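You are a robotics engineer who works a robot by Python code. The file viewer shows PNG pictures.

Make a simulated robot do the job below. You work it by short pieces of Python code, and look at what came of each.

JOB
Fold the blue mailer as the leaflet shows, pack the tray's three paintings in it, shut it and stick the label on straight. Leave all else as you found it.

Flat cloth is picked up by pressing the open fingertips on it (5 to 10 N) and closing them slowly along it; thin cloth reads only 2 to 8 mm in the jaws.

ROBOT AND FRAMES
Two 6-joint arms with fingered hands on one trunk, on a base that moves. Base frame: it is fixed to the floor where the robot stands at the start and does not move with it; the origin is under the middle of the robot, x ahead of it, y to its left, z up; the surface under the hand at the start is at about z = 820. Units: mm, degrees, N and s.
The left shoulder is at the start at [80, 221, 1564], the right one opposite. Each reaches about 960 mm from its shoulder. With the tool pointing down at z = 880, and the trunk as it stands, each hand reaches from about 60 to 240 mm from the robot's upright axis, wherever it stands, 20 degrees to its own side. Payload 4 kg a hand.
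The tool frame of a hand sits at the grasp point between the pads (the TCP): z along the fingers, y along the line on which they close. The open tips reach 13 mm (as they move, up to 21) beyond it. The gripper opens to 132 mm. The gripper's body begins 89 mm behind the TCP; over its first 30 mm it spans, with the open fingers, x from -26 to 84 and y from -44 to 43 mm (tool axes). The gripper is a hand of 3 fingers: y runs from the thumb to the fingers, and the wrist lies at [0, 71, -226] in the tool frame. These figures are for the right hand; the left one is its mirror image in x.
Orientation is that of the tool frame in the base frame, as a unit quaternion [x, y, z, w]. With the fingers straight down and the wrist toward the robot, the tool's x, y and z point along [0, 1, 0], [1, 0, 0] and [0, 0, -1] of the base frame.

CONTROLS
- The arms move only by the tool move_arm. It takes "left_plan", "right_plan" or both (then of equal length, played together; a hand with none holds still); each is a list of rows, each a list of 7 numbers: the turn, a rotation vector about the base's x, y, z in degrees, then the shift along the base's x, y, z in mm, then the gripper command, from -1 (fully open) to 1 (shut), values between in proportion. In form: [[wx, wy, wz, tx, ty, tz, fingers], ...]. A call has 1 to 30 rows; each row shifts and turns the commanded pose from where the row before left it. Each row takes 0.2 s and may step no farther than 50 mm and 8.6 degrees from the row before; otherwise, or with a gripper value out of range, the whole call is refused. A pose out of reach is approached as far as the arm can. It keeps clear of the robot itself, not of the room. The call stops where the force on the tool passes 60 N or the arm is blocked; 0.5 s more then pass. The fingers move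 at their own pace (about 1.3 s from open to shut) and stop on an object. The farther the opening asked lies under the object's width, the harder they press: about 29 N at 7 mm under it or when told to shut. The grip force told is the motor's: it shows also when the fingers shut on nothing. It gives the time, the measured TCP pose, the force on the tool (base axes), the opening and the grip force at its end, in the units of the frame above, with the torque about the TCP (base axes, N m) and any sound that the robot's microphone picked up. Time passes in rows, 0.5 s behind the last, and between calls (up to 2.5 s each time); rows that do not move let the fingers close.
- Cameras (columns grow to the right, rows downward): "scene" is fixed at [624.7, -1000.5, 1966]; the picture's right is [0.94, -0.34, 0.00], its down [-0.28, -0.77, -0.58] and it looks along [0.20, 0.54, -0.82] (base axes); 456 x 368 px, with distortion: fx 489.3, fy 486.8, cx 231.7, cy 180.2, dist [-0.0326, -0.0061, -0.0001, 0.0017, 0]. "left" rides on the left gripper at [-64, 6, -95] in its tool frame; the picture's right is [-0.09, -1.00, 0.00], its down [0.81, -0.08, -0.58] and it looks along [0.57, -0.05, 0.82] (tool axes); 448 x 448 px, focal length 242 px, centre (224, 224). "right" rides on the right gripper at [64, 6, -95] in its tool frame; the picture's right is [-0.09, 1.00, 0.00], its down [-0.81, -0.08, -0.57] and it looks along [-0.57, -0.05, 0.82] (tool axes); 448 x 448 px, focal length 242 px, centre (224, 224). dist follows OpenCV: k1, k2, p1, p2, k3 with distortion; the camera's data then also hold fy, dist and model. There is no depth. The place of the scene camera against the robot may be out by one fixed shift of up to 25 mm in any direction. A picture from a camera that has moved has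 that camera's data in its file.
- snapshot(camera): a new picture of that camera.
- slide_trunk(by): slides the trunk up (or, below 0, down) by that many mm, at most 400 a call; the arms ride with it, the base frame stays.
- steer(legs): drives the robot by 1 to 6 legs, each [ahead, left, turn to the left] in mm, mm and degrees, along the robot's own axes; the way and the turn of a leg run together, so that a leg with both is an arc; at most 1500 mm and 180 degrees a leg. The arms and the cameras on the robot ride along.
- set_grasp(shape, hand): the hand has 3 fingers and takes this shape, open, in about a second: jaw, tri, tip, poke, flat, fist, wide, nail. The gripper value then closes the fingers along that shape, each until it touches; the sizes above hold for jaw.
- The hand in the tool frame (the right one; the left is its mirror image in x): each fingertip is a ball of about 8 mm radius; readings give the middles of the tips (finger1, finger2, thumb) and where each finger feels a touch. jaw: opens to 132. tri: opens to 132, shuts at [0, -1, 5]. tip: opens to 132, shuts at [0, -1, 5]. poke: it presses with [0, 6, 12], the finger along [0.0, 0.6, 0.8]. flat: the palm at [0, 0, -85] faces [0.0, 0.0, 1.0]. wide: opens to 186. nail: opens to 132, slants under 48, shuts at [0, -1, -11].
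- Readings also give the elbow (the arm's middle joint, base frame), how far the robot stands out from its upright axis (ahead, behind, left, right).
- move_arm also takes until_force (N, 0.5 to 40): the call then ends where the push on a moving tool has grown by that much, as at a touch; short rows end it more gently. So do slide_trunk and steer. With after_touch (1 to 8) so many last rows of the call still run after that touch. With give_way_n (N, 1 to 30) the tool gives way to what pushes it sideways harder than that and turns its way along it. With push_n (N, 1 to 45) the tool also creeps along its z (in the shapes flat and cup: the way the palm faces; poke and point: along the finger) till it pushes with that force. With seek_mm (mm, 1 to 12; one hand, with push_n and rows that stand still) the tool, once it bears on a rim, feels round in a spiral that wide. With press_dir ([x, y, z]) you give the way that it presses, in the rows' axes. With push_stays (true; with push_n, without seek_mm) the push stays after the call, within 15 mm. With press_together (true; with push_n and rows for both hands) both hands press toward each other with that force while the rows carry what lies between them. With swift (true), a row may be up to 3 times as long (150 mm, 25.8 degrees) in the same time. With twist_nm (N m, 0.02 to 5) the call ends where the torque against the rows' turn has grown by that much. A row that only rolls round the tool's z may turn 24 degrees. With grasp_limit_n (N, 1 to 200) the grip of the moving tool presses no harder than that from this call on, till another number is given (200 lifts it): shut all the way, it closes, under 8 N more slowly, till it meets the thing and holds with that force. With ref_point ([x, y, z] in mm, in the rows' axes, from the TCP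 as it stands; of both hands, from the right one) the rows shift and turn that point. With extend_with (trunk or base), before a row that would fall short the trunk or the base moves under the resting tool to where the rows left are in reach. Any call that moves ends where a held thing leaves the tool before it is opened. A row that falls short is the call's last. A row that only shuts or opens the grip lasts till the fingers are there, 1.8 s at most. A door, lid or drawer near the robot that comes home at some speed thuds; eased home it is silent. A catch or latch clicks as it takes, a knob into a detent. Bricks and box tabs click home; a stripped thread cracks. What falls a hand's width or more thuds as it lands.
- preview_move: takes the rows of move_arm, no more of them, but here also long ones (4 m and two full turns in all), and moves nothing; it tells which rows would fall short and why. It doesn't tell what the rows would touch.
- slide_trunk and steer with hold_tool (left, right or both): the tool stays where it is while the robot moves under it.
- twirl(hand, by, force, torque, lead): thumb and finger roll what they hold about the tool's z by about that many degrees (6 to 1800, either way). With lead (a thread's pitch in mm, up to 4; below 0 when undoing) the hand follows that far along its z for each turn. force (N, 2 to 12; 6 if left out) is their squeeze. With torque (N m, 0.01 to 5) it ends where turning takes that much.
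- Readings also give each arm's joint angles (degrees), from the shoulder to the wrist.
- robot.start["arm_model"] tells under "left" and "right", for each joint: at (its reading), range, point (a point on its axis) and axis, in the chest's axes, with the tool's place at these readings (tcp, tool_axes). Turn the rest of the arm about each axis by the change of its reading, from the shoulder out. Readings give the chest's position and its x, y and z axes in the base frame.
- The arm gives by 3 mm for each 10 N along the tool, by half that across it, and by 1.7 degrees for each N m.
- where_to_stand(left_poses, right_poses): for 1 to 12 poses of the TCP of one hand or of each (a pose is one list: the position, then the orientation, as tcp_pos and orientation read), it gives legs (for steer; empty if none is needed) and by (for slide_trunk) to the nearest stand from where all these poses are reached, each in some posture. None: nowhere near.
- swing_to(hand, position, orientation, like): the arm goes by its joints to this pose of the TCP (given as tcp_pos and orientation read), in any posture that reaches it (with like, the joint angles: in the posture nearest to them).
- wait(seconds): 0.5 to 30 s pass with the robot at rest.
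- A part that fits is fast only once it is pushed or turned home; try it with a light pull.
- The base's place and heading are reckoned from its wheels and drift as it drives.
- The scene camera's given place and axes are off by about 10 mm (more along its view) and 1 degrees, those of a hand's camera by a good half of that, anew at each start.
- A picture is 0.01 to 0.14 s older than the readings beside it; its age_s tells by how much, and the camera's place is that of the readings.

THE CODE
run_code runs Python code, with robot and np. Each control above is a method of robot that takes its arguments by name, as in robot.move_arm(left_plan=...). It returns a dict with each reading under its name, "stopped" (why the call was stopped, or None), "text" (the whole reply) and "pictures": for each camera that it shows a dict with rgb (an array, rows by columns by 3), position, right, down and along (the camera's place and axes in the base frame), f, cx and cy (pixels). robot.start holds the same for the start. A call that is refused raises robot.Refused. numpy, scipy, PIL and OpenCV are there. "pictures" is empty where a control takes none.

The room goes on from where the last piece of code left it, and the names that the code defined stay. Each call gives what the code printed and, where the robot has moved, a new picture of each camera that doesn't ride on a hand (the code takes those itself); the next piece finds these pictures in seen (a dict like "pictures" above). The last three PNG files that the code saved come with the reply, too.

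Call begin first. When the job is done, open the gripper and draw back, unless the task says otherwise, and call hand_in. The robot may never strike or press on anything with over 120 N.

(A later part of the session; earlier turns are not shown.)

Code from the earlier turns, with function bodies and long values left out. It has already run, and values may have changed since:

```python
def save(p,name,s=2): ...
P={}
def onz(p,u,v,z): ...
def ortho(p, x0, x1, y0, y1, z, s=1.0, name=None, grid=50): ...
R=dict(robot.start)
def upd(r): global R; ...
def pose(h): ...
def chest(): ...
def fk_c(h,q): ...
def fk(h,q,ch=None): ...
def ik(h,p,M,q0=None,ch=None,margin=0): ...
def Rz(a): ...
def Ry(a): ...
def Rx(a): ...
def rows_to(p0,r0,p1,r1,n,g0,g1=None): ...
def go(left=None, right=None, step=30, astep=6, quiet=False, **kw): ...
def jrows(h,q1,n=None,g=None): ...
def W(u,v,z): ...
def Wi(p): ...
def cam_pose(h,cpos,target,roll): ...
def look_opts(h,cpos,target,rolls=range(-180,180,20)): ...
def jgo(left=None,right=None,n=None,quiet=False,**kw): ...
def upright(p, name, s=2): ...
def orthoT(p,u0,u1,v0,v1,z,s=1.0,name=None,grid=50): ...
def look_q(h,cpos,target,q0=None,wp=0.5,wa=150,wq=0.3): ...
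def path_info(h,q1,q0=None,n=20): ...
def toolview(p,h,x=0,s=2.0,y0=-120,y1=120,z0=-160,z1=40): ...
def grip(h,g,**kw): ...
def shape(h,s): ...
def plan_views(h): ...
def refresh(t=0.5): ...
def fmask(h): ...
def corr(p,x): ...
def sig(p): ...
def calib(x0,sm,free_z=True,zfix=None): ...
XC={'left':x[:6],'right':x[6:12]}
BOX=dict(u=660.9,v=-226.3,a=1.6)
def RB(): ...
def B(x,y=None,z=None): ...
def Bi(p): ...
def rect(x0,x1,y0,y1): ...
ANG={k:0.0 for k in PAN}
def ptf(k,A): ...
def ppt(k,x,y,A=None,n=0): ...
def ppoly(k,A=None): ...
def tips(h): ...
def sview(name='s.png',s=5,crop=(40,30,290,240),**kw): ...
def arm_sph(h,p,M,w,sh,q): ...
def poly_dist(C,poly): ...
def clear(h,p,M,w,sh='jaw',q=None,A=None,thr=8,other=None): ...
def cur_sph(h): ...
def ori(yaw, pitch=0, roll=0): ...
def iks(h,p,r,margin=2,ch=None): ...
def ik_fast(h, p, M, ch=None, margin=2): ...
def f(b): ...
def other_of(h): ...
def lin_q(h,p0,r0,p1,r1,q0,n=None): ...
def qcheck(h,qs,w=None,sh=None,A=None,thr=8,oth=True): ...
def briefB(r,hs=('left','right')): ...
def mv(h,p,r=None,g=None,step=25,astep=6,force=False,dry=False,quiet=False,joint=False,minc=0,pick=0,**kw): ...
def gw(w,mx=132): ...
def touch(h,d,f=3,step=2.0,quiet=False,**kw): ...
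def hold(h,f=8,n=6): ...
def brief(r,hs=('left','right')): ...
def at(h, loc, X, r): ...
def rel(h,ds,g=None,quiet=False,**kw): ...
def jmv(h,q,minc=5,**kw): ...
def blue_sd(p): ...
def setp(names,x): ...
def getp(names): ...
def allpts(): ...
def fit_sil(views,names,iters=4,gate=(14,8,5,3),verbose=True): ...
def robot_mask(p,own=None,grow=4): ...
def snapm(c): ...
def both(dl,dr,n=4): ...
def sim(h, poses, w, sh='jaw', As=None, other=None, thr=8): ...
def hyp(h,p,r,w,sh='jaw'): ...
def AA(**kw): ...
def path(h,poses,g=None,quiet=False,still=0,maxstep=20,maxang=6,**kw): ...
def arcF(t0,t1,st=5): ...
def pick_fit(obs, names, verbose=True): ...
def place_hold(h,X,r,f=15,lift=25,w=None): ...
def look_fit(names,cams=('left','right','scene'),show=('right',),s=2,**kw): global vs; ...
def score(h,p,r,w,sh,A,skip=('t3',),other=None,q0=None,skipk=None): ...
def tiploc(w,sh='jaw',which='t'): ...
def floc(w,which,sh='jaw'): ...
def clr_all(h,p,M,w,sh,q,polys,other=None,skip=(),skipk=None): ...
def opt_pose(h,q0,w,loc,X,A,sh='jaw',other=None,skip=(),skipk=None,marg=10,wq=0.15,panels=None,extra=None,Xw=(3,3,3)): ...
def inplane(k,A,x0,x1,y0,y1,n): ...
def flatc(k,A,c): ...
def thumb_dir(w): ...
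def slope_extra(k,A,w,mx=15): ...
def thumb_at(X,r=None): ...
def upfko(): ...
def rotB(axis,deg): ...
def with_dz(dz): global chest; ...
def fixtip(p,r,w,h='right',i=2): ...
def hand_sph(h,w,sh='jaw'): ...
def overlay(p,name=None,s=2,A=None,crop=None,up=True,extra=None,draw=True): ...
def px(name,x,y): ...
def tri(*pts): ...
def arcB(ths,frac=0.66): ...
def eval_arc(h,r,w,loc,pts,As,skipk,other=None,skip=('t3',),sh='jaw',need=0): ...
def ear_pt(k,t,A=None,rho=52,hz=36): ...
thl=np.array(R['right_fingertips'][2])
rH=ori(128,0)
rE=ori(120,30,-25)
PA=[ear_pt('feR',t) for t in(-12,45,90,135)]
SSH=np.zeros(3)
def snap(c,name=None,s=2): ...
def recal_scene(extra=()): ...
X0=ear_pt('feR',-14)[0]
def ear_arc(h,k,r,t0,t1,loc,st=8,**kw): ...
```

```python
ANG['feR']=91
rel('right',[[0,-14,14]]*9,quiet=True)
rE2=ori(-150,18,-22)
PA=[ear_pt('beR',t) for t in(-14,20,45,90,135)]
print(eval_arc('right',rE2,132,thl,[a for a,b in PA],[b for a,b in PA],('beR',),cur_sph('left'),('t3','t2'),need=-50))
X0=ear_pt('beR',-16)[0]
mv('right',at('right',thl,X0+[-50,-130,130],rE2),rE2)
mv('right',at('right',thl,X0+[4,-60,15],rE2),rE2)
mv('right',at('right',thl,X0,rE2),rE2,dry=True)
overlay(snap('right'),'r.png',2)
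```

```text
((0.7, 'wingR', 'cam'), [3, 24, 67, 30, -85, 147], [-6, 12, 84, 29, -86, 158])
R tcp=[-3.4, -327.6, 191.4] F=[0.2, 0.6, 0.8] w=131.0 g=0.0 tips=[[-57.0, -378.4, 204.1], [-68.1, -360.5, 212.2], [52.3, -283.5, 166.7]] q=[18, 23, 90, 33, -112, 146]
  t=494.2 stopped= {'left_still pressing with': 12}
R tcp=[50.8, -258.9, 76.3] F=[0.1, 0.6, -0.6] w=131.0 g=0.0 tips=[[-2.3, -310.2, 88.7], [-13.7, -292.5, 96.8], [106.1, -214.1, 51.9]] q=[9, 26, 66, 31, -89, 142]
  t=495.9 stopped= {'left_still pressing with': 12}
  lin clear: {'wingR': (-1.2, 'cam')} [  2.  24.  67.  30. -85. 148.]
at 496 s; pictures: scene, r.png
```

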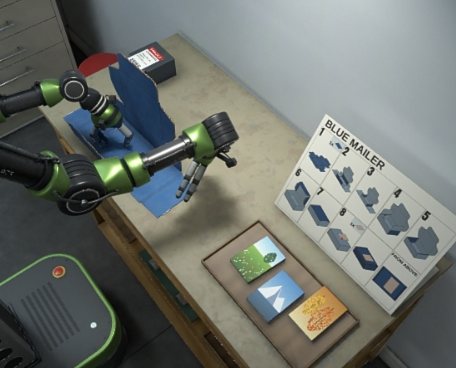

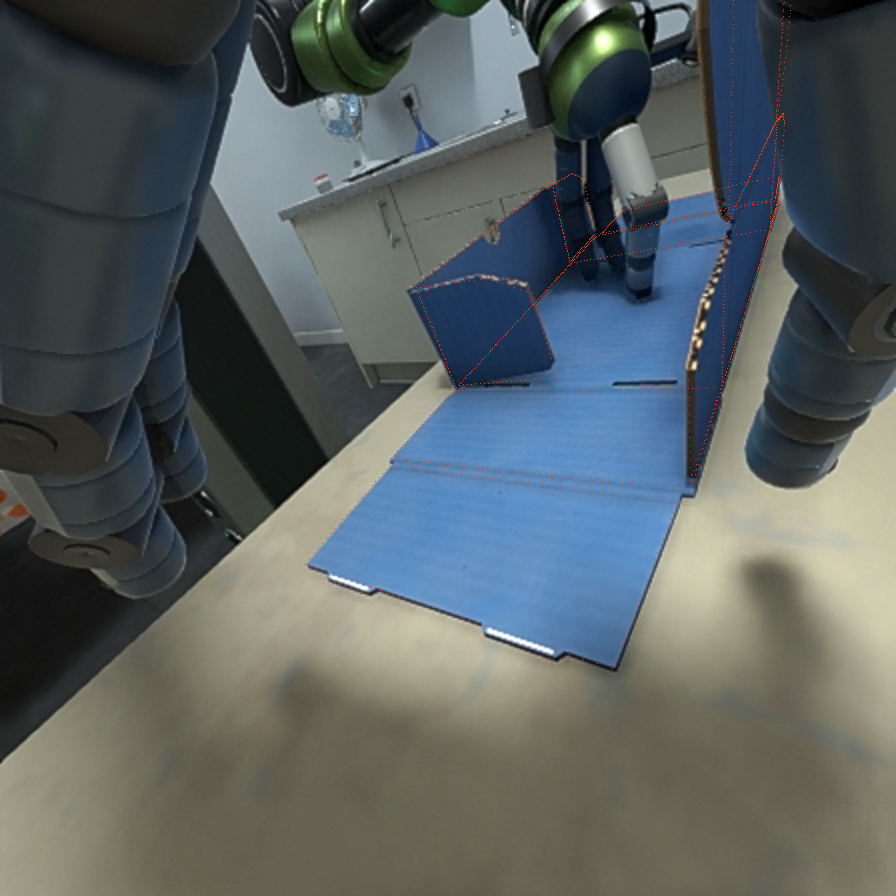

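```python
def rEar(t,sg=1): return ori(-150*sg,np.interp(t,[0,60],[24,18]),sg*np.interp(t,[0,60],[-33,-22]))
def ear_arc(h,k,r,t0,t1,loc,st=8,**kw):
    rf=r if callable(r) else (lambda t:r)
    return path(h,[(at(h,loc,ear_pt(k,t)[0],rf(t)),rf(t)) for t in np.linspace(t0,t1,int(abs(t1-t0)/st)+2)],maxstep=10,still=3,**kw)
PA=[ear_pt('beR',t) for t in(-10,0,20,45,90,135)]
e=eval_arc('right',lambda A:rEar(A['beR']),132,thl,[a for a,b in PA],[b for a,b in PA],('beR',),cur_sph('left'),('t3','t2'),need=-50); print(e)
assert e[0][0]>3
X0=ear_pt('beR',-10)[0]
mv('right',at('right',thl,X0+[2,-40,5],rEar(-10)),rEar(-10))
ear_arc('right','beR',rEar,-10,133,thl)
ear_arc('right','beR',rEar,128,62,thl)
ANG['beR']=89; look_fit(None,show=('right','scene'))
```

```text
((5.3, 'wingR', 'cam'), [5, 34, 47, 36, -89, 143], [-6, 12, 85, 29, -86, 158])
R tcp=[52.3, -244.4, 71.4] F=[0.3, -0.3, -0.1] w=131.0 g=0.1 tips=[[3.7, -299.3, 86.5], [-6.5, -283.2, 98.5], [101.0, -194.4, 43.4]] q=[9, 37, 43, 35, -90, 140]
  t=497.1 stopped= {'left_still pressing with': 12}
R tcp=[-23.6, -121.1, 64.2] F=[-0.3, -1.0, -0.1] w=131.9 g=0.1 tips=[[-77.4, -171.7, 76.8], [-88.5, -153.8, 84.9], [32.1, -77.1, 39.6]] q=[-6, 12, 85, 29, -86, 158] touch=[None, None, [38.6, -68.2, 41.4]]
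  t=502.2 stopped= {'left_still pressing with': 12}
R tcp=[-17.7, -185.3, 62.9] F=[-0.1, 0.5, 0.2] w=131.9 g=0.1 tips=[[-71.4, -236.0, 75.5], [-82.6, -218.2, 83.5], [37.9, -141.2, 38.3]] q=[2, 13, 83, 30, -89, 151]
  t=505.2 stopped= {'left_still pressing with': 12}
at 505 s; pictures: scene, r.png, s.png
```

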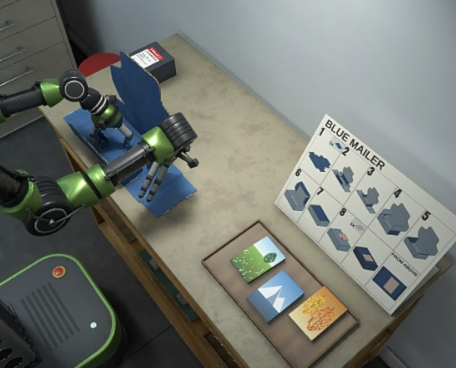

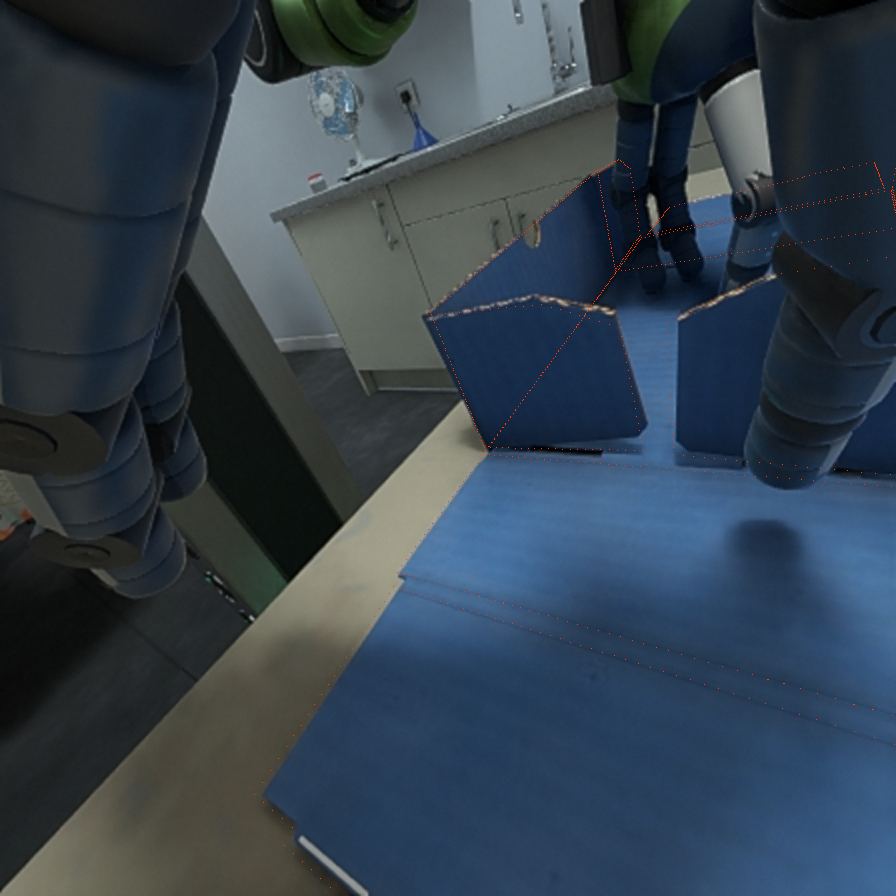

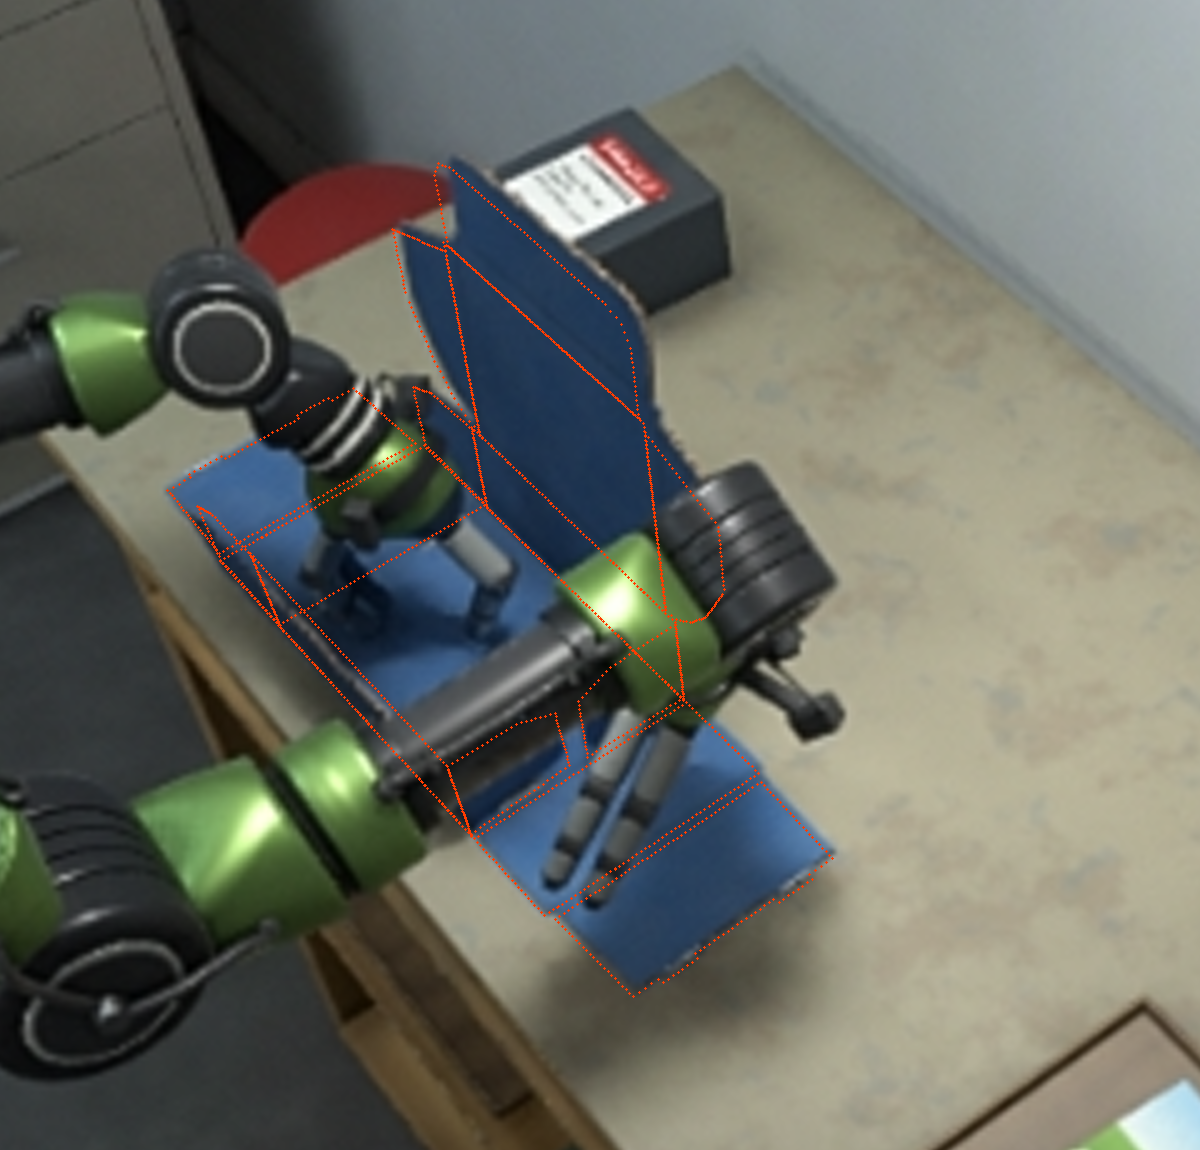

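```python
ANG['beR']=90; ANG['back']=85.5
DISP=(np.array([765,-27,820.]),np.array([925,95,925.]))
rel('right',[[-3,-6,14]]*7,quiet=True)
rel('left',[[0,0,14]]*8,quiet=True); mv('left',B(-50,190,170),quiet=True)
grip('right',gw(50)); rH=ori(-128,0)
mv('right',B(-14,-42,135),rH)
mv('right',B(-10,-40,26),rH,minc=-2); touch('right',[0,0,-16],3,1.5,quiet=True); hold('right',12)
grip('left',-1); tl=np.array(R['left_fingertips'][2])
PA=[ear_pt('beL',t) for t in(-10,0,20,45,90,135)]
e=eval_arc('left',lambda A:rEar(A['beL'],-1),132,tl,[a for a,b in PA],[b for a,b in PA],('beL',),cur_sph('right'),('t3','t2'),need=-50); print(e)
rE=ori(-120,30,25); PA=[ear_pt('feL',t,AA(beL=90)) for t in(-12,45,90,135)]
print(eval_arc('left',rE,132,tl,[a for a,b in PA],[b for a,b in PA],('feL',),cur_sph('right'),('t3','t2'),need=-50))
look_fit(None,show=('right',))
```

```text
R tcp=[-16.2, -41.5, 133.3] F=[0.2, 0.2, -1.0] w=50.0 g=0.1 tips=[[-27.0, -75.5, 128.4], [-45.8, -60.4, 128.4], [4.0, -14.7, 128.9]] q=[-21, 3, 108, 22, -78, 147]
  t=516.0 stopped= 
  lin clear: {'feR': (0.7, 'f1')} [-21.   3.  91.  24. -61. 140.]
R tcp=[-10.9, -39.0, 27.5] F=[-0.5, 0.3, -0.1] w=50.0 g=0.0 tips=[[-21.9, -72.9, 22.6], [-40.7, -57.6, 22.6], [9.5, -12.3, 23.1]] q=[-21, 3, 91, 24, -61, 140]
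  t=517.5 stopped= 
R tcp=[-8.3, -38.9, 19.0] F=[-1.7, -0.2, 11.4] w=49.2 g=0.0 tips=[[-19.4, -72.8, 14.1], [-38.1, -57.5, 14.1], [12.6, -12.5, 14.7]] q=[-21, 3, 89, 25, -60, 139] touch=[[-20.0, -72.7, 3.6], [-38.6, -58.5, 4.8], [13.7, -9.1, 3.8]]
  t=521.8 stopped= {'right_still pressing with': 12}
((5.6, 'wingL', 'cam'), [11, 29, 55, 36, -92, 145], [0, 9, 89, 29, -87, 159])
((11.1, 'other', 'f3'), [-3, -27, 123, 1, -69, -112], [-17, -14, 113, -6, -73, -97])
at 524 s; pictures: scene, r.png
```

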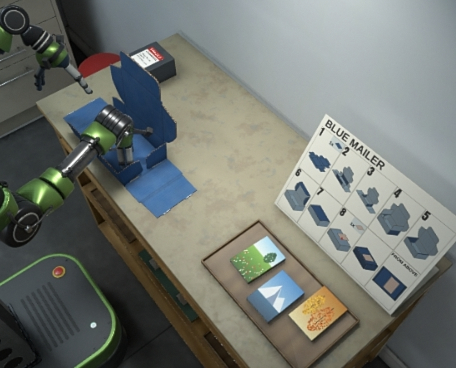

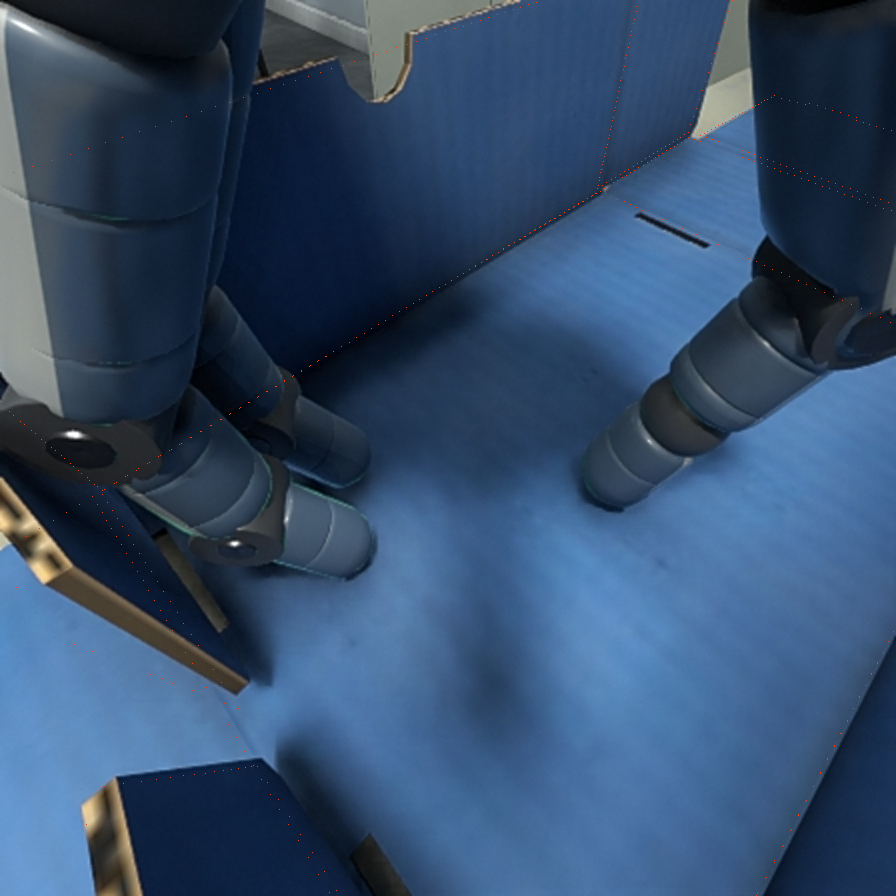

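```python
rl=lambda t:rEar(t,-1)
X0=ear_pt('beL',-10)[0]
mv('left',at('left',tl,X0+[-40,100,110],rl(-10)),rl(-10))
mv('left',at('left',tl,X0+[2,45,8],rl(-10)),rl(-10))
look_fit(None,show=('left',))
ear_arc('left','beL',rl,-10,131,tl)
ear_arc('left','beL',rl,126,62,tl)
ANG['beL']=89; overlay(snap('left'),'l2.png',2)
rel('left',[[-6,10,14]]*9,quiet=True)
X0=ear_pt('feL',-14)[0]
mv('left',at('left',tl,X0+[25,50,100],rE),rE)
mv('left',at('left',tl,X0+[0,0,60],rE),rE,quiet=True)
mv('left',at('left',tl,X0,rE),rE)
ear_arc('left','feL',rE,-10,133,tl)
ear_arc('left','feL',rE,128,65,tl)
ANG['feL']=90; overlay(snap('left'),'l3.png',2)
```

```text
Traceback (most recent call last):
  File "code86", line 4, in <module>
    mv('left',at('left',tl,X0+[-40,100,110],rl(-10)),rl(-10))
    ~~^^^^^^^^^^^^^^^^^^^^^^^^^^^^^^^^^^^^^^^^^^^^^^^^^^^^^^^
  File "code31", line 35, in mv
    if not o: raise Exception('unreachable')
              ^^^^^^^^^^^^^^^^^^^^^^^^^^^^^^
Exception: unreachable
at 524 s; pictures: none, as the robot has not moved
```

```python
mv('left',at('left',tl,X0+[-30,80,60],rl(-10)),rl(-10))
mv('left',at('left',tl,X0+[2,45,8],rl(-10)),rl(-10))
look_fit(None,show=('left',))
ear_arc('left','beL',rl,-10,131,tl)
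ear_arc('left','beL',rl,126,62,tl)
ANG['beL']=89; overlay(snap('left'),'l2.png',2)
rel('left',[[-6,10,12]]*8,quiet=True)
X0=ear_pt('feL',-14)[0]
mv('left',at('left',tl,X0+[25,50,100],rE),rE)
mv('left',at('left',tl,X0+[0,0,60],rE),rE,quiet=True)
mv('left',at('left',tl,X0,rE),rE)
ear_arc('left','feL',rE,-10,133,tl)
ear_arc('left','feL',rE,128,65,tl)
ANG['feL']=90; overlay(snap('left'),'l3.png',2)
```

```text
L tcp=[21.3, 286.1, 125.4] F=[0.8, 0.3, 0.4] w=130.9 g=0.0 tips=[[-27.1, 342.0, 139.8], [-37.5, 323.7, 154.0], [70.4, 236.3, 96.7]] q=[20, 26, 71, 36, -107, 145]
  t=526.3 stopped= {'right_still pressing with': 12}
L tcp=[51.8, 250.8, 72.3] F=[0.9, 0.5, -0.8] w=130.9 g=0.0 tips=[[3.7, 307.0, 87.0], [-6.7, 288.6, 101.2], [100.6, 200.9, 43.3]] q=[16, 31, 54, 35, -95, 142]
  t=527.4 stopped= {'right_still pressing with': 12}
L tcp=[-23.8, 121.7, 68.7] F=[-0.5, 0.9, 0.4] w=130.2 g=0.0 tips=[[-76.9, 173.9, 80.9], [-88.6, 153.6, 90.6], [32.0, 77.5, 43.5]] q=[0, 8, 90, 28, -87, 159] touch=[None, None, [37.0, 69.4, 45.6]]
  t=532.7 stopped= {'right_still pressing with': 12}
L tcp=[-15.8, 184.6, 65.4] F=[0.2, 0.2, -0.2] w=130.8 g=0.1 tips=[[-68.9, 236.8, 77.6], [-80.6, 216.5, 87.3], [40.0, 140.4, 40.2]] q=[8, 9, 88, 30, -90, 152]
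  t=535.7 stopped= {'right_still pressing with': 12}
L tcp=[-121.6, 156.7, 174.1] F=[0.4, -0.2, -0.1] w=130.8 g=0.1 tips=[[-176.8, 111.3, 198.3], [-156.9, 100.2, 209.5], [-74.8, 202.8, 136.9]] q=[10, -21, 135, 6, -88, -123]
  t=547.3 stopped= {'right_still pressing with': 12}
L tcp=[-149.0, 110.3, 74.4] F=[0.1, 0.3, 0.1] w=130.8 g=0.0 tips=[[-204.1, 65.0, 98.8], [-184.2, 53.7, 109.8], [-102.4, 156.5, 37.0]] q=[-3, -27, 122, 0, -68, -112]
  t=549.7 stopped= {'right_still pressing with': 12}
L tcp=[-78.2, 33.2, 77.3] F=[0.4, 0.9, 0.2] w=130.8 g=0.1 tips=[[-133.4, -12.1, 101.5], [-113.5, -23.3, 112.7], [-31.4, 79.4, 40.0]] q=[-17, -14, 113, -6, -73, -97] touch=[None, None, [-36.5, 72.9, 39.7]]
  t=554.2 stopped= {'right_still pressing with': 12}
L tcp=[-82.1, 88.0, 75.3] F=[0.0, 0.1, 0.1] w=130.7 g=0.0 tips=[[-137.2, 42.8, 100.0], [-117.2, 31.6, 110.9], [-35.5, 134.0, 37.7]] q=[-6, -16, 115, 0, -72, -109]
  t=556.9 stopped= {'right_still pressing with': 12}
at 557 s; pictures: scene, l.png, l2.png, l3.png
```

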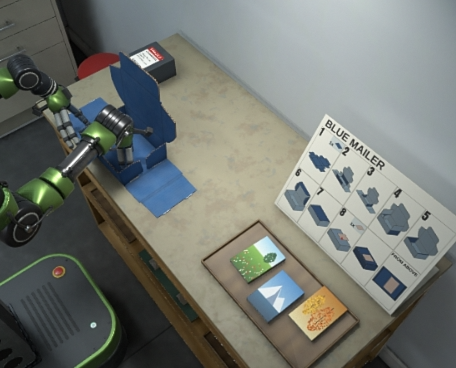

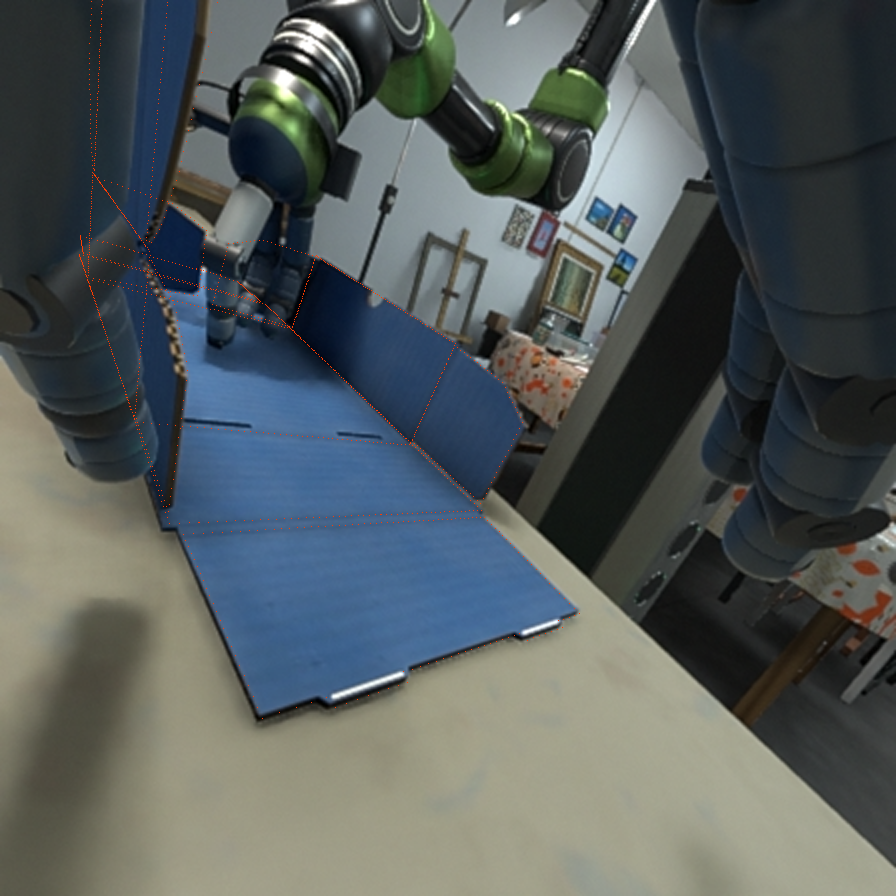

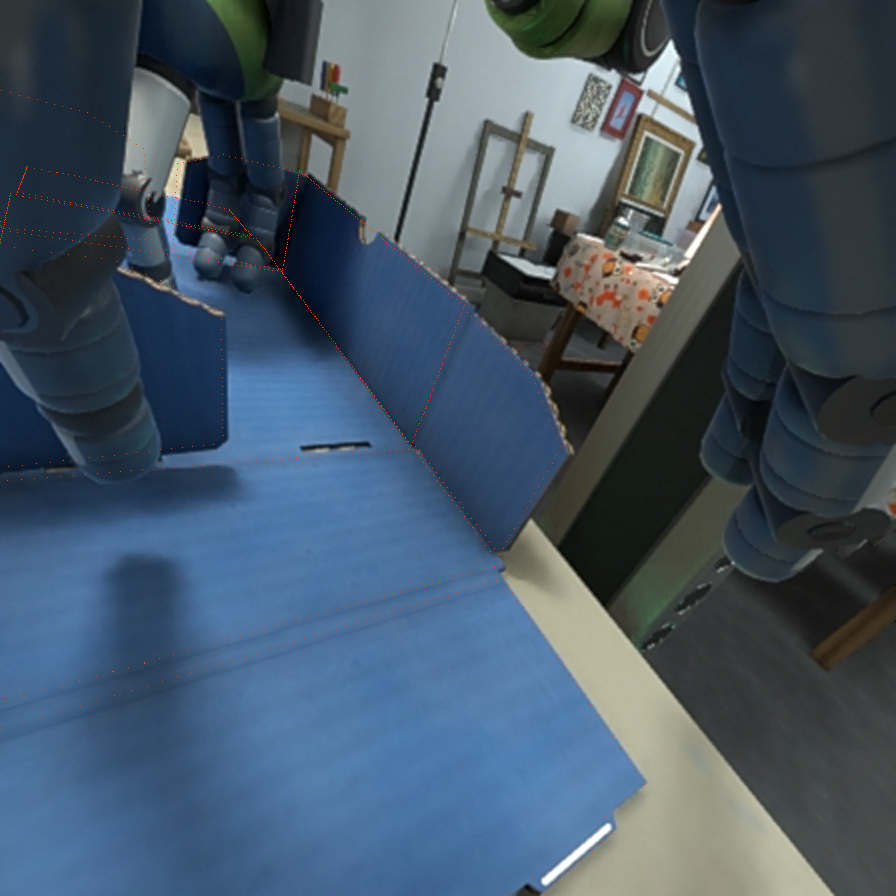

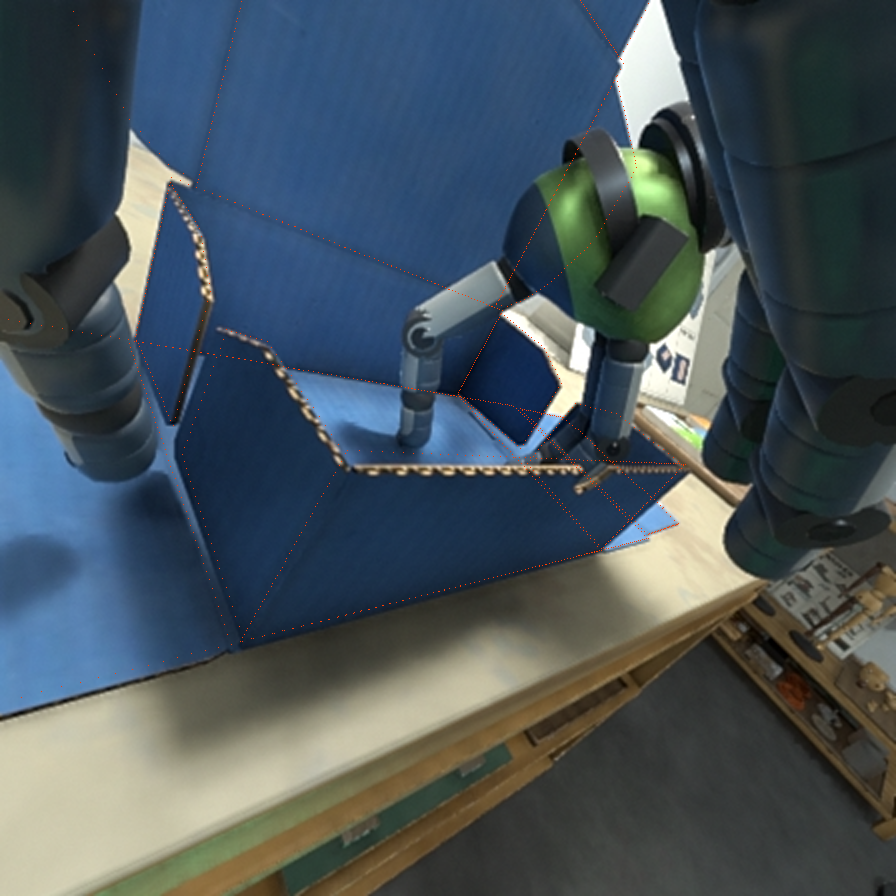

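```python
ANG['feL']=92; ANG['feR']=92
rel('right',[[0,0,14]]*8,quiet=True); mv('right',B(-60,-260,150),quiet=True)
grip('right',gw(105)); thl=np.array(R['right_fingertips'][2])
rS=ori(90,68)
sim('right',[(at('right',thl,X,rS),rS) for X in([-45,-290,60],[-45,-290,12.5],[-45,-235,12.5])],105)
mv('right',at('right',thl,[-45,-300,100],rS),rS)
rel('left',[[-5,0,14]]*6,quiet=True)
grip('left',gw(40))
mv('left',B(-78,36,135),ori(180,0))
look_fit(['u','v','a'],show=('left','scene'))
```

```text
0 [ -45. -271.  118.] [  28   11   83   25 -108 -116] {}
1 [ -45. -271.   70.] [  28   12   74   24 -100 -120] {'table': (3.2, 't3')}
2 [ -45. -216.   70.] [  22    8   79   25  -99 -114] {'inR': (0.2, 't3'), 'table': (3.2, 't3')}
Traceback (most recent call last):
  File "code88", line 7, in <module>
    mv('right',at('right',thl,[-45,-300,100],rS),rS)
    ~~^^^^^^^^^^^^^^^^^^^^^^^^^^^^^^^^^^^^^^^^^^^^^^
  File "code31", line 35, in mv
    if not o: raise Exception('unreachable')
              ^^^^^^^^^^^^^^^^^^^^^^^^^^^^^^
Exception: unreachable
at 563 s; pictures: scene
```

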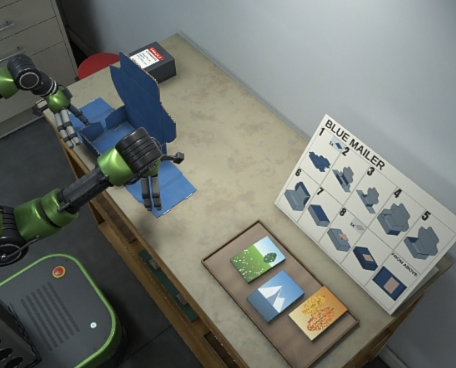

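```python
def SA(S,th,psi,**kw): return AA(**{'side'+S:th,'br'+S:psi/2,'in'+S:psi/2},**kw)
def side_pt(S,th,psi,x=-30,rho=236,n=-10.5): return ppt('in'+S,x,(1 if S=='L' else -1)*rho,SA(S,th,psi),n)
rHL=ori(172,0,0); rHL=rotB([1,0,0],-18)*rHL; print(RB().inv().apply(rHL.apply([0,0,1])))
pHL=at('left',[0,0,4.5],[0,42,12],rHL)
states=[(12,0),(35,0),(60,0),(90,0),(90,35),(90,70)]
for dz in(0,80):
    with_dz(dz); oL=hyp('left',pHL,rHL,44); print('dz',dz)
    sim('left',[(pHL,rHL)],44,thr=15)
    for yaw in(90,78):
        sim('right',[(at('right',thl,side_pt('R',t,s),ori(yaw,np.interp(t+s,[12,90,160],[68,60,50]))),ori(yaw,np.interp(t+s,[12,90,160],[68,60,50]))) for t,s in states],105,As=[SA('R',t,s) for t,s in states],other=oL)
with_dz(0)
```

```text
[-3.78722483e-17 -3.09016994e-01 -9.51056516e-01]
dz 0
0 [-0. 43. 16.] [ -13   -4   94   10  -46 -169] {'base': (-4.7, 'f3'), 'front': (8.4, 'f1'), 'back': (13.6, 't1'), 'feL': (12.8, 'f1'), 'table': (-1.7, 'f3')}
0 [ -30. -217.   76.] [  21   10   78   26  -99 -113] {'inR': (-3.5, 't2')}
1 [ -30. -198.  123.] [  18    8   89   25 -106 -106] {'inR': (2.4, 't3')}
2 [ -30. -158.  163.] [  12    6   99   24 -110  -98] {'inR': (2.3, 't3')}
3 [-30. -92. 184.] [   2    5  106   21 -111  -87] {'inR': (2.0, 't3')}
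4 [-30. -55. 178.] [  -6    5  107   16 -111  -81] {'inR': (1.4, 't3')}
5 [-30. -26. 154.] [ -12    6  104   10 -108  -77] {'inR': (0.8, 't3'), 'other': (27, 'f3', 'cam')}
0 [ -26. -217.   76.] [  22    5   84   27  -95 -103] {'inR': (-3.6, 't2')}
1 [ -26. -198.  123.] [  19    3   95   26 -102  -96] {'inR': (2.3, 't3')}
2 [ -25. -158.  163.] [  13    2  105   24 -107  -87] {'inR': (2.2, 't3')}
3 [-25. -93. 184.] [   2    1  111   21 -108  -76] {'inR': (1.9, 't3')}
4 [-24. -56. 178.] [  -6    2  111   15 -108  -69] {'inR': (1.3, 't3')}
5 [-23. -27. 154.] [ -13    3  108   10 -107  -65] {'inR': (0.8, 't3'), 'other': (28, 'f3', 'cam')}
dz 80
0 UNREACHABLE
0 [ -30. -217.   76.] [  21   14   58   25  -85 -119] {'inR': (-3.5, 't2')}
1 [ -30. -198.  123.] [  18    9   74   24  -93 -112] {'inR': (2.4, 't3')}
2 [ -30. -158.  163.] [  12    6   87   22  -98 -103] {'inR': (2.3, 't3')}
3 [-30. -92. 184.] [  2   3  94  20 -99 -92] {'inR': (2.0, 't3')}
4 [-30. -55. 178.] [ -6   3  96  15 -98 -85] {'inR': (1.4, 't3')}
5 [-30. -26. 154.] [-12   4  93  10 -95 -80] {'inR': (0.8, 't3'), 'other': (27, 'f3', 'cam')}
0 [ -26. -217.   76.] [  22    8   66   27  -82 -109] {'inR': (-3.6, 't2')}
1 [ -26. -198.  123.] [  19    4   81   25  -90 -102] {'inR': (2.3, 't3')}
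2 [ -25. -158.  163.] [ 13   1  92  23 -94 -92] {'inR': (2.2, 't3')}
3 [-25. -93. 184.] [  2  -1  99  20 -95 -80] {'inR': (1.9, 't3')}
4 [-24. -56. 178.] [ -6   0 100  15 -95 -73] {'inR': (1.3, 't3')}
5 [-23. -27. 154.] [-13   1  96   9 -94 -67] {'inR': (0.8, 't3'), 'other': (28, 'f3', 'cam')}
at 563 s; pictures: none, as the robot has not moved
```

```python
r=upd(robot.slide_trunk(by=40)); refresh(); upfko()
rS=ori(80,68)
mv('right',at('right',thl,[-45,-300,90],rS),rS)
rel('left',[[-5,0,12]]*5,quiet=True)
grip('left',gw(40))
mv('left',B(-78,36,135),ori(180,0))
look_fit(['u','v','a'],show=('left','right'))
```

```text
R tcp=[-42.2, -281.8, 148.0] F=[-0.5, -0.4, 0.1] w=105.7 g=0.1 tips=[[-49.0, -251.8, 201.0], [-26.0, -257.7, 201.9], [-45.0, -300.3, 90.3]] q=[31, 8, 85, 26, -104, -110]
  t=570.7 stopped= 
L tcp=[-79.7, 34.2, 133.9] F=[0.1, 0.4, -0.2] w=39.6 g=0.0 tips=[[-108.2, 46.5, 127.8], [-106.7, 21.8, 128.9], [-50.3, 34.3, 129.5]] q=[-33, -9, 114, -23, -73, -143]
  t=577.6 stopped= 
fit {'u': 597.3, 'v': -208.4, 'a': 2.4} n [128, 238, 179] rms 0.86
at 578 s; pictures: scene, l.png, r.png
```

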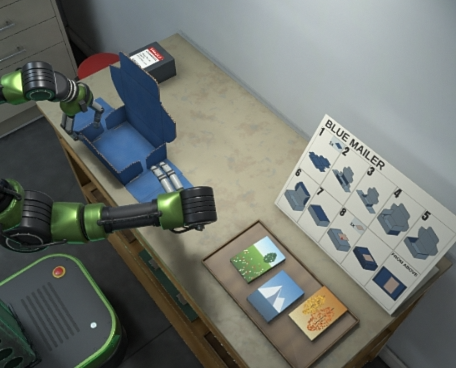

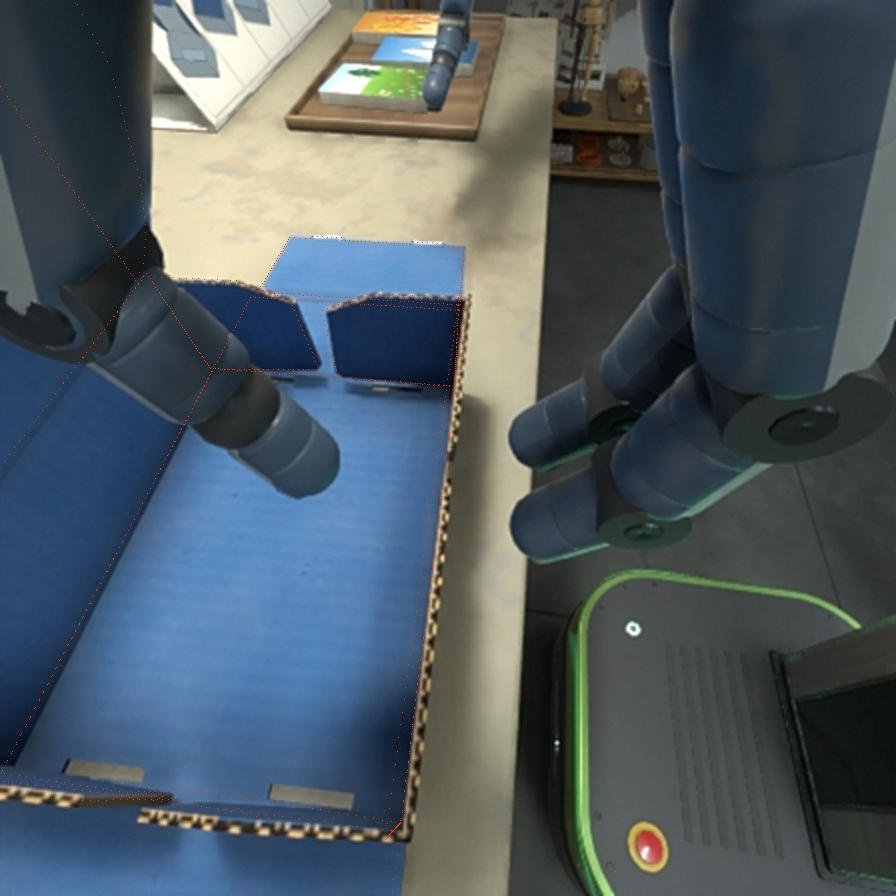

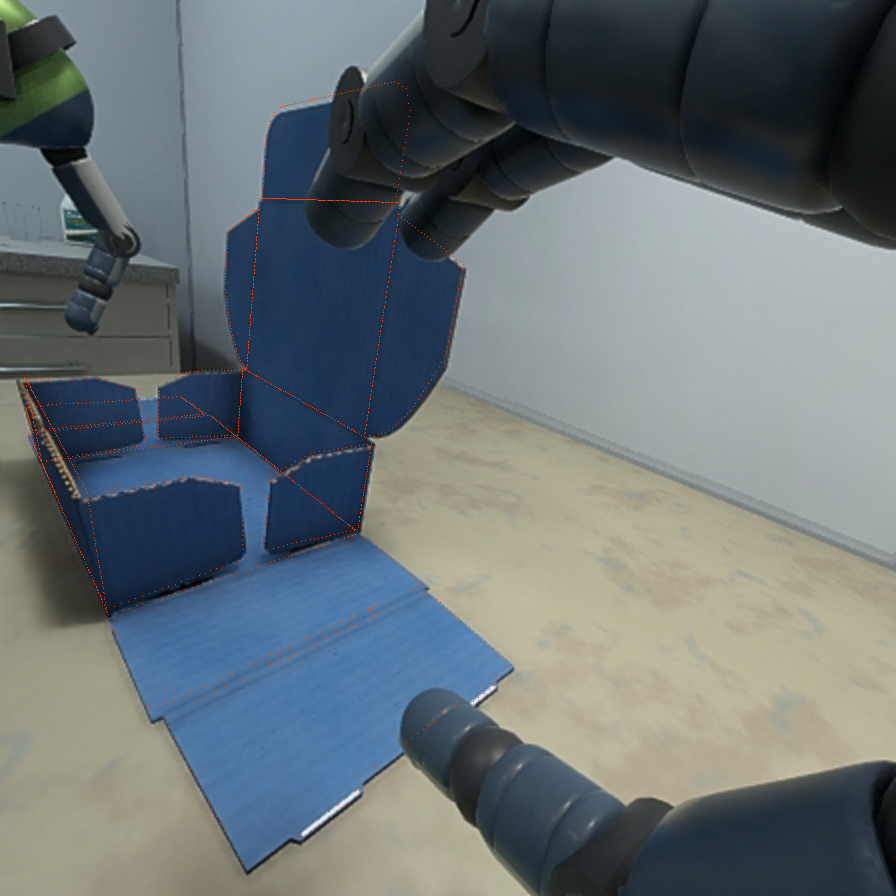

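```python
mv('left',B(-79.5,36,58),ori(180,0),quiet=True)
grip('left',1,grasp_limit_n=12)
rel('left',[[1.7,0,3.7]]*10+[[0,0,0]]*3)
mv('right',at('right',thl,[-48,-285,13],rS),rS)
overlay(snap('right'),'r.png',2)
```

```text
L tcp=[-62.7, 36.3, 95.5] F=[-0.1, 0.2, -0.3] w=0.3 g=12.4 tips=[[-66.9, 48.2, 89.8], [-69.3, 23.7, 90.9], [-54.1, 36.2, 91.9]] q=[-30, -8, 107, -22, -66, -144] touch=[[-63.0, 47.5, 89.7], [-62.7, 24.2, 91.6], [-59.8, 36.6, 91.4]]
  t=583.6 stopped= 
  lin clear: {'table': (3.3, 't3')} [  29.    9.   72.   26.  -92. -114.]
R tcp=[-44.2, -265.0, 70.8] F=[-0.2, -0.3, 0.7] w=105.7 g=0.1 tips=[[-50.9, -235.0, 123.8], [-27.9, -240.8, 124.6], [-47.1, -283.7, 13.2]] q=[29, 8, 72, 26, -92, -114]
  t=585.0 stopped=
at 585 s; pictures: scene, r.png
```

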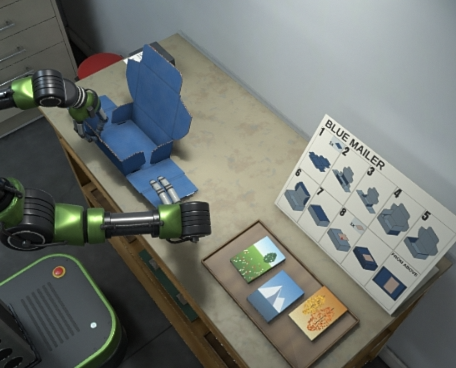

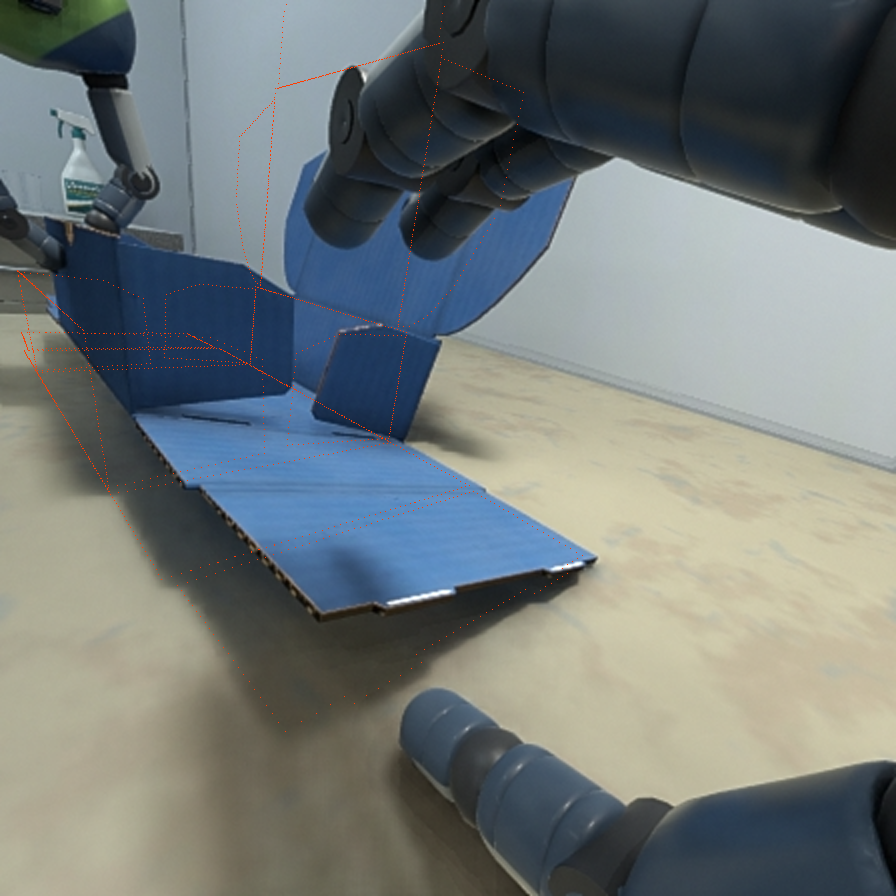

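```python
path('right',[(at('right',thl,[-50,-233,12.5],rS),rS)],maxstep=8,until_force=3,still=1)
rel('left',[[-1.7,0,-3.6]]*10+[[0,0,0]]*3,until_force=6)
grip('left',gw(40)); brief(refresh())
rel('left',[[0,0,12]]*6,quiet=True)
look_fit(None,show=('left','right'))
```

```text
R tcp=[-48.7, -215.5, 69.4] F=[0.1, -0.3, 0.0] w=105.7 g=0.0 tips=[[-55.4, -185.6, 122.5], [-32.5, -191.6, 123.4], [-51.5, -233.8, 11.7]] q=[23, 4, 77, 27, -89, -108]
  t=587.5 stopped= 
L tcp=[-81.3, 37.4, 60.0] F=[0.9, -0.4, 1.3] w=0.3 g=12.5 tips=[[-87.6, 49.5, 54.6], [-87.9, 24.8, 55.4], [-72.7, 37.3, 56.4]] q=[-32, -10, 103, -25, -60, -139] touch=[[-81.6, 48.2, 54.5], [-82.0, 25.7, 56.1], [-78.4, 38.0, 54.7]]
  t=590.3 stopped= 
L tcp=[-81.5, 37.5, 59.6] F=[0.7, 0.0, -0.2] w=39.6 g=0.0 tips=[[-108.9, 49.2, 55.1], [-109.8, 26.1, 54.3], [-53.2, 36.9, 55.5]] q=[-32, -10, 103, -25, -60, -139]
R tcp=[-48.8, -215.4, 69.3] F=[-0.3, -0.1, -0.4] w=105.4 g=0.0 tips=[[-55.4, -185.5, 122.4], [-32.5, -191.5, 123.2], [-52.2, -234.5, 11.6]] q=[23, 4, 77, 27, -89, -108] touch=[None, None, [-56.8, -255.1, 29.4]]
  t=592.4 stopped=
at 594 s; pictures: scene, l.png, r.png
```

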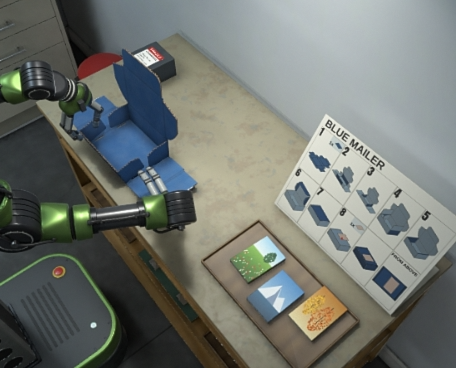

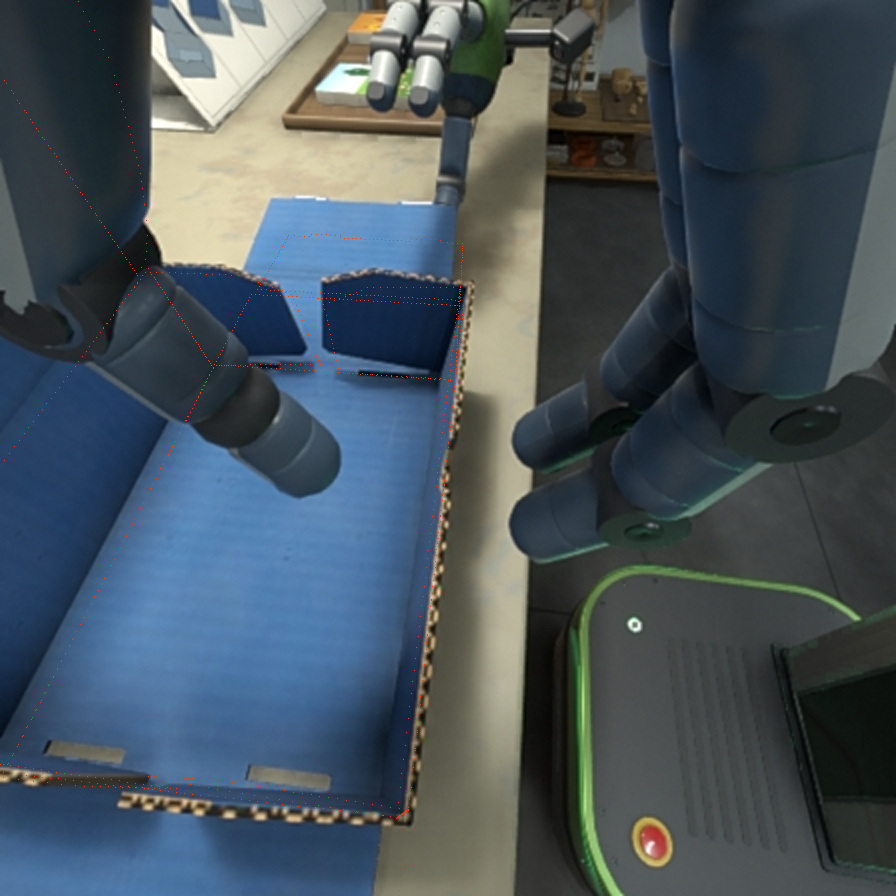

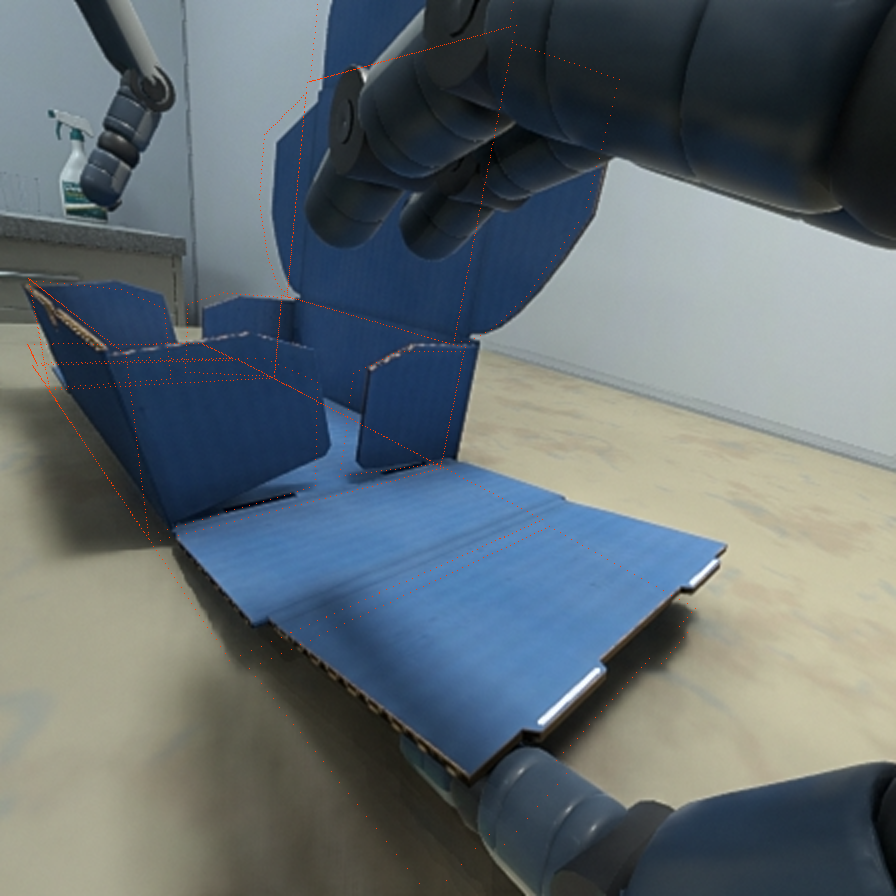

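```python
BOX['u']+=7; ANG['front']=79; ANG['back']=82
grip('left',gw(44))
rHL=rotB([1,0,0],-12)*ori(-172,0,0); pHL=at('left',[0,0,4.5],[0,42,12],rHL)
mv('left',pHL+[0,0,105],rHL,minc=-3)
mv('left',pHL+[0,0,25],rHL,minc=-3)
touch('left',[0,0,-30],5,1.5); hold('left',15); refresh()
ANG['sideR']=11
look_fit(['u','v','a','front','back','sideR'],show=('left','right','scene'))
```

```text
L tcp=[-0.9, 43.7, 121.7] F=[0.7, -0.1, -0.3] w=43.7 g=0.1 tips=[[-32.0, 50.6, 115.0], [-29.2, 26.1, 118.8], [29.7, 47.1, 117.7]] q=[-19, -1, 104, -12, -64, -144]
  t=596.0 stopped= 
L tcp=[-0.9, 41.7, 41.3] F=[0.6, -0.4, -0.1] w=43.7 g=0.0 tips=[[-31.9, 49.0, 34.7], [-29.3, 24.4, 38.6], [29.8, 44.8, 37.1]] q=[-19, -1, 90, -12, -51, -141]
  t=597.5 stopped= 
L tcp=[1.9, 42.8, 21.6] F=[-0.2, 0.7, 1.8] w=43.7 g=0.1 tips=[[-29.2, 49.9, 15.1], [-26.5, 25.3, 19.0], [32.6, 45.9, 17.3]] q=[-19, 0, 86, -13, -48, -140] touch=[[-30.0, 51.6, 5.2], None, None]
  t=601.5 stopped=stopped in row 18 (left hand): the force on the tool changed by as much as was asked; the  
L tcp=[0.6, 42.1, 18.2] F=[-1.5, 2.7, 12.2] w=42.8 g=0.0 tips=[[-30.5, 49.4, 11.7], [-27.9, 24.8, 15.4], [31.0, 45.5, 13.6]] q=[-19, 0, 85, -13, -48, -140] touch=[[-31.6, 51.4, 2.1], None, [32.7, 48.7, 3.0]]
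  t=603.3 stopped= {'left_still pressing with': 15}
fit {'u': 607.6, 'v': -207.9, 'a': 1.2, 'front': 81.6, 'back': 86.3, 'sideR': 11.0} n [20, 184, 174] rms 0.89
at 604 s; pictures: scene, l.png, r.png, s.png
```

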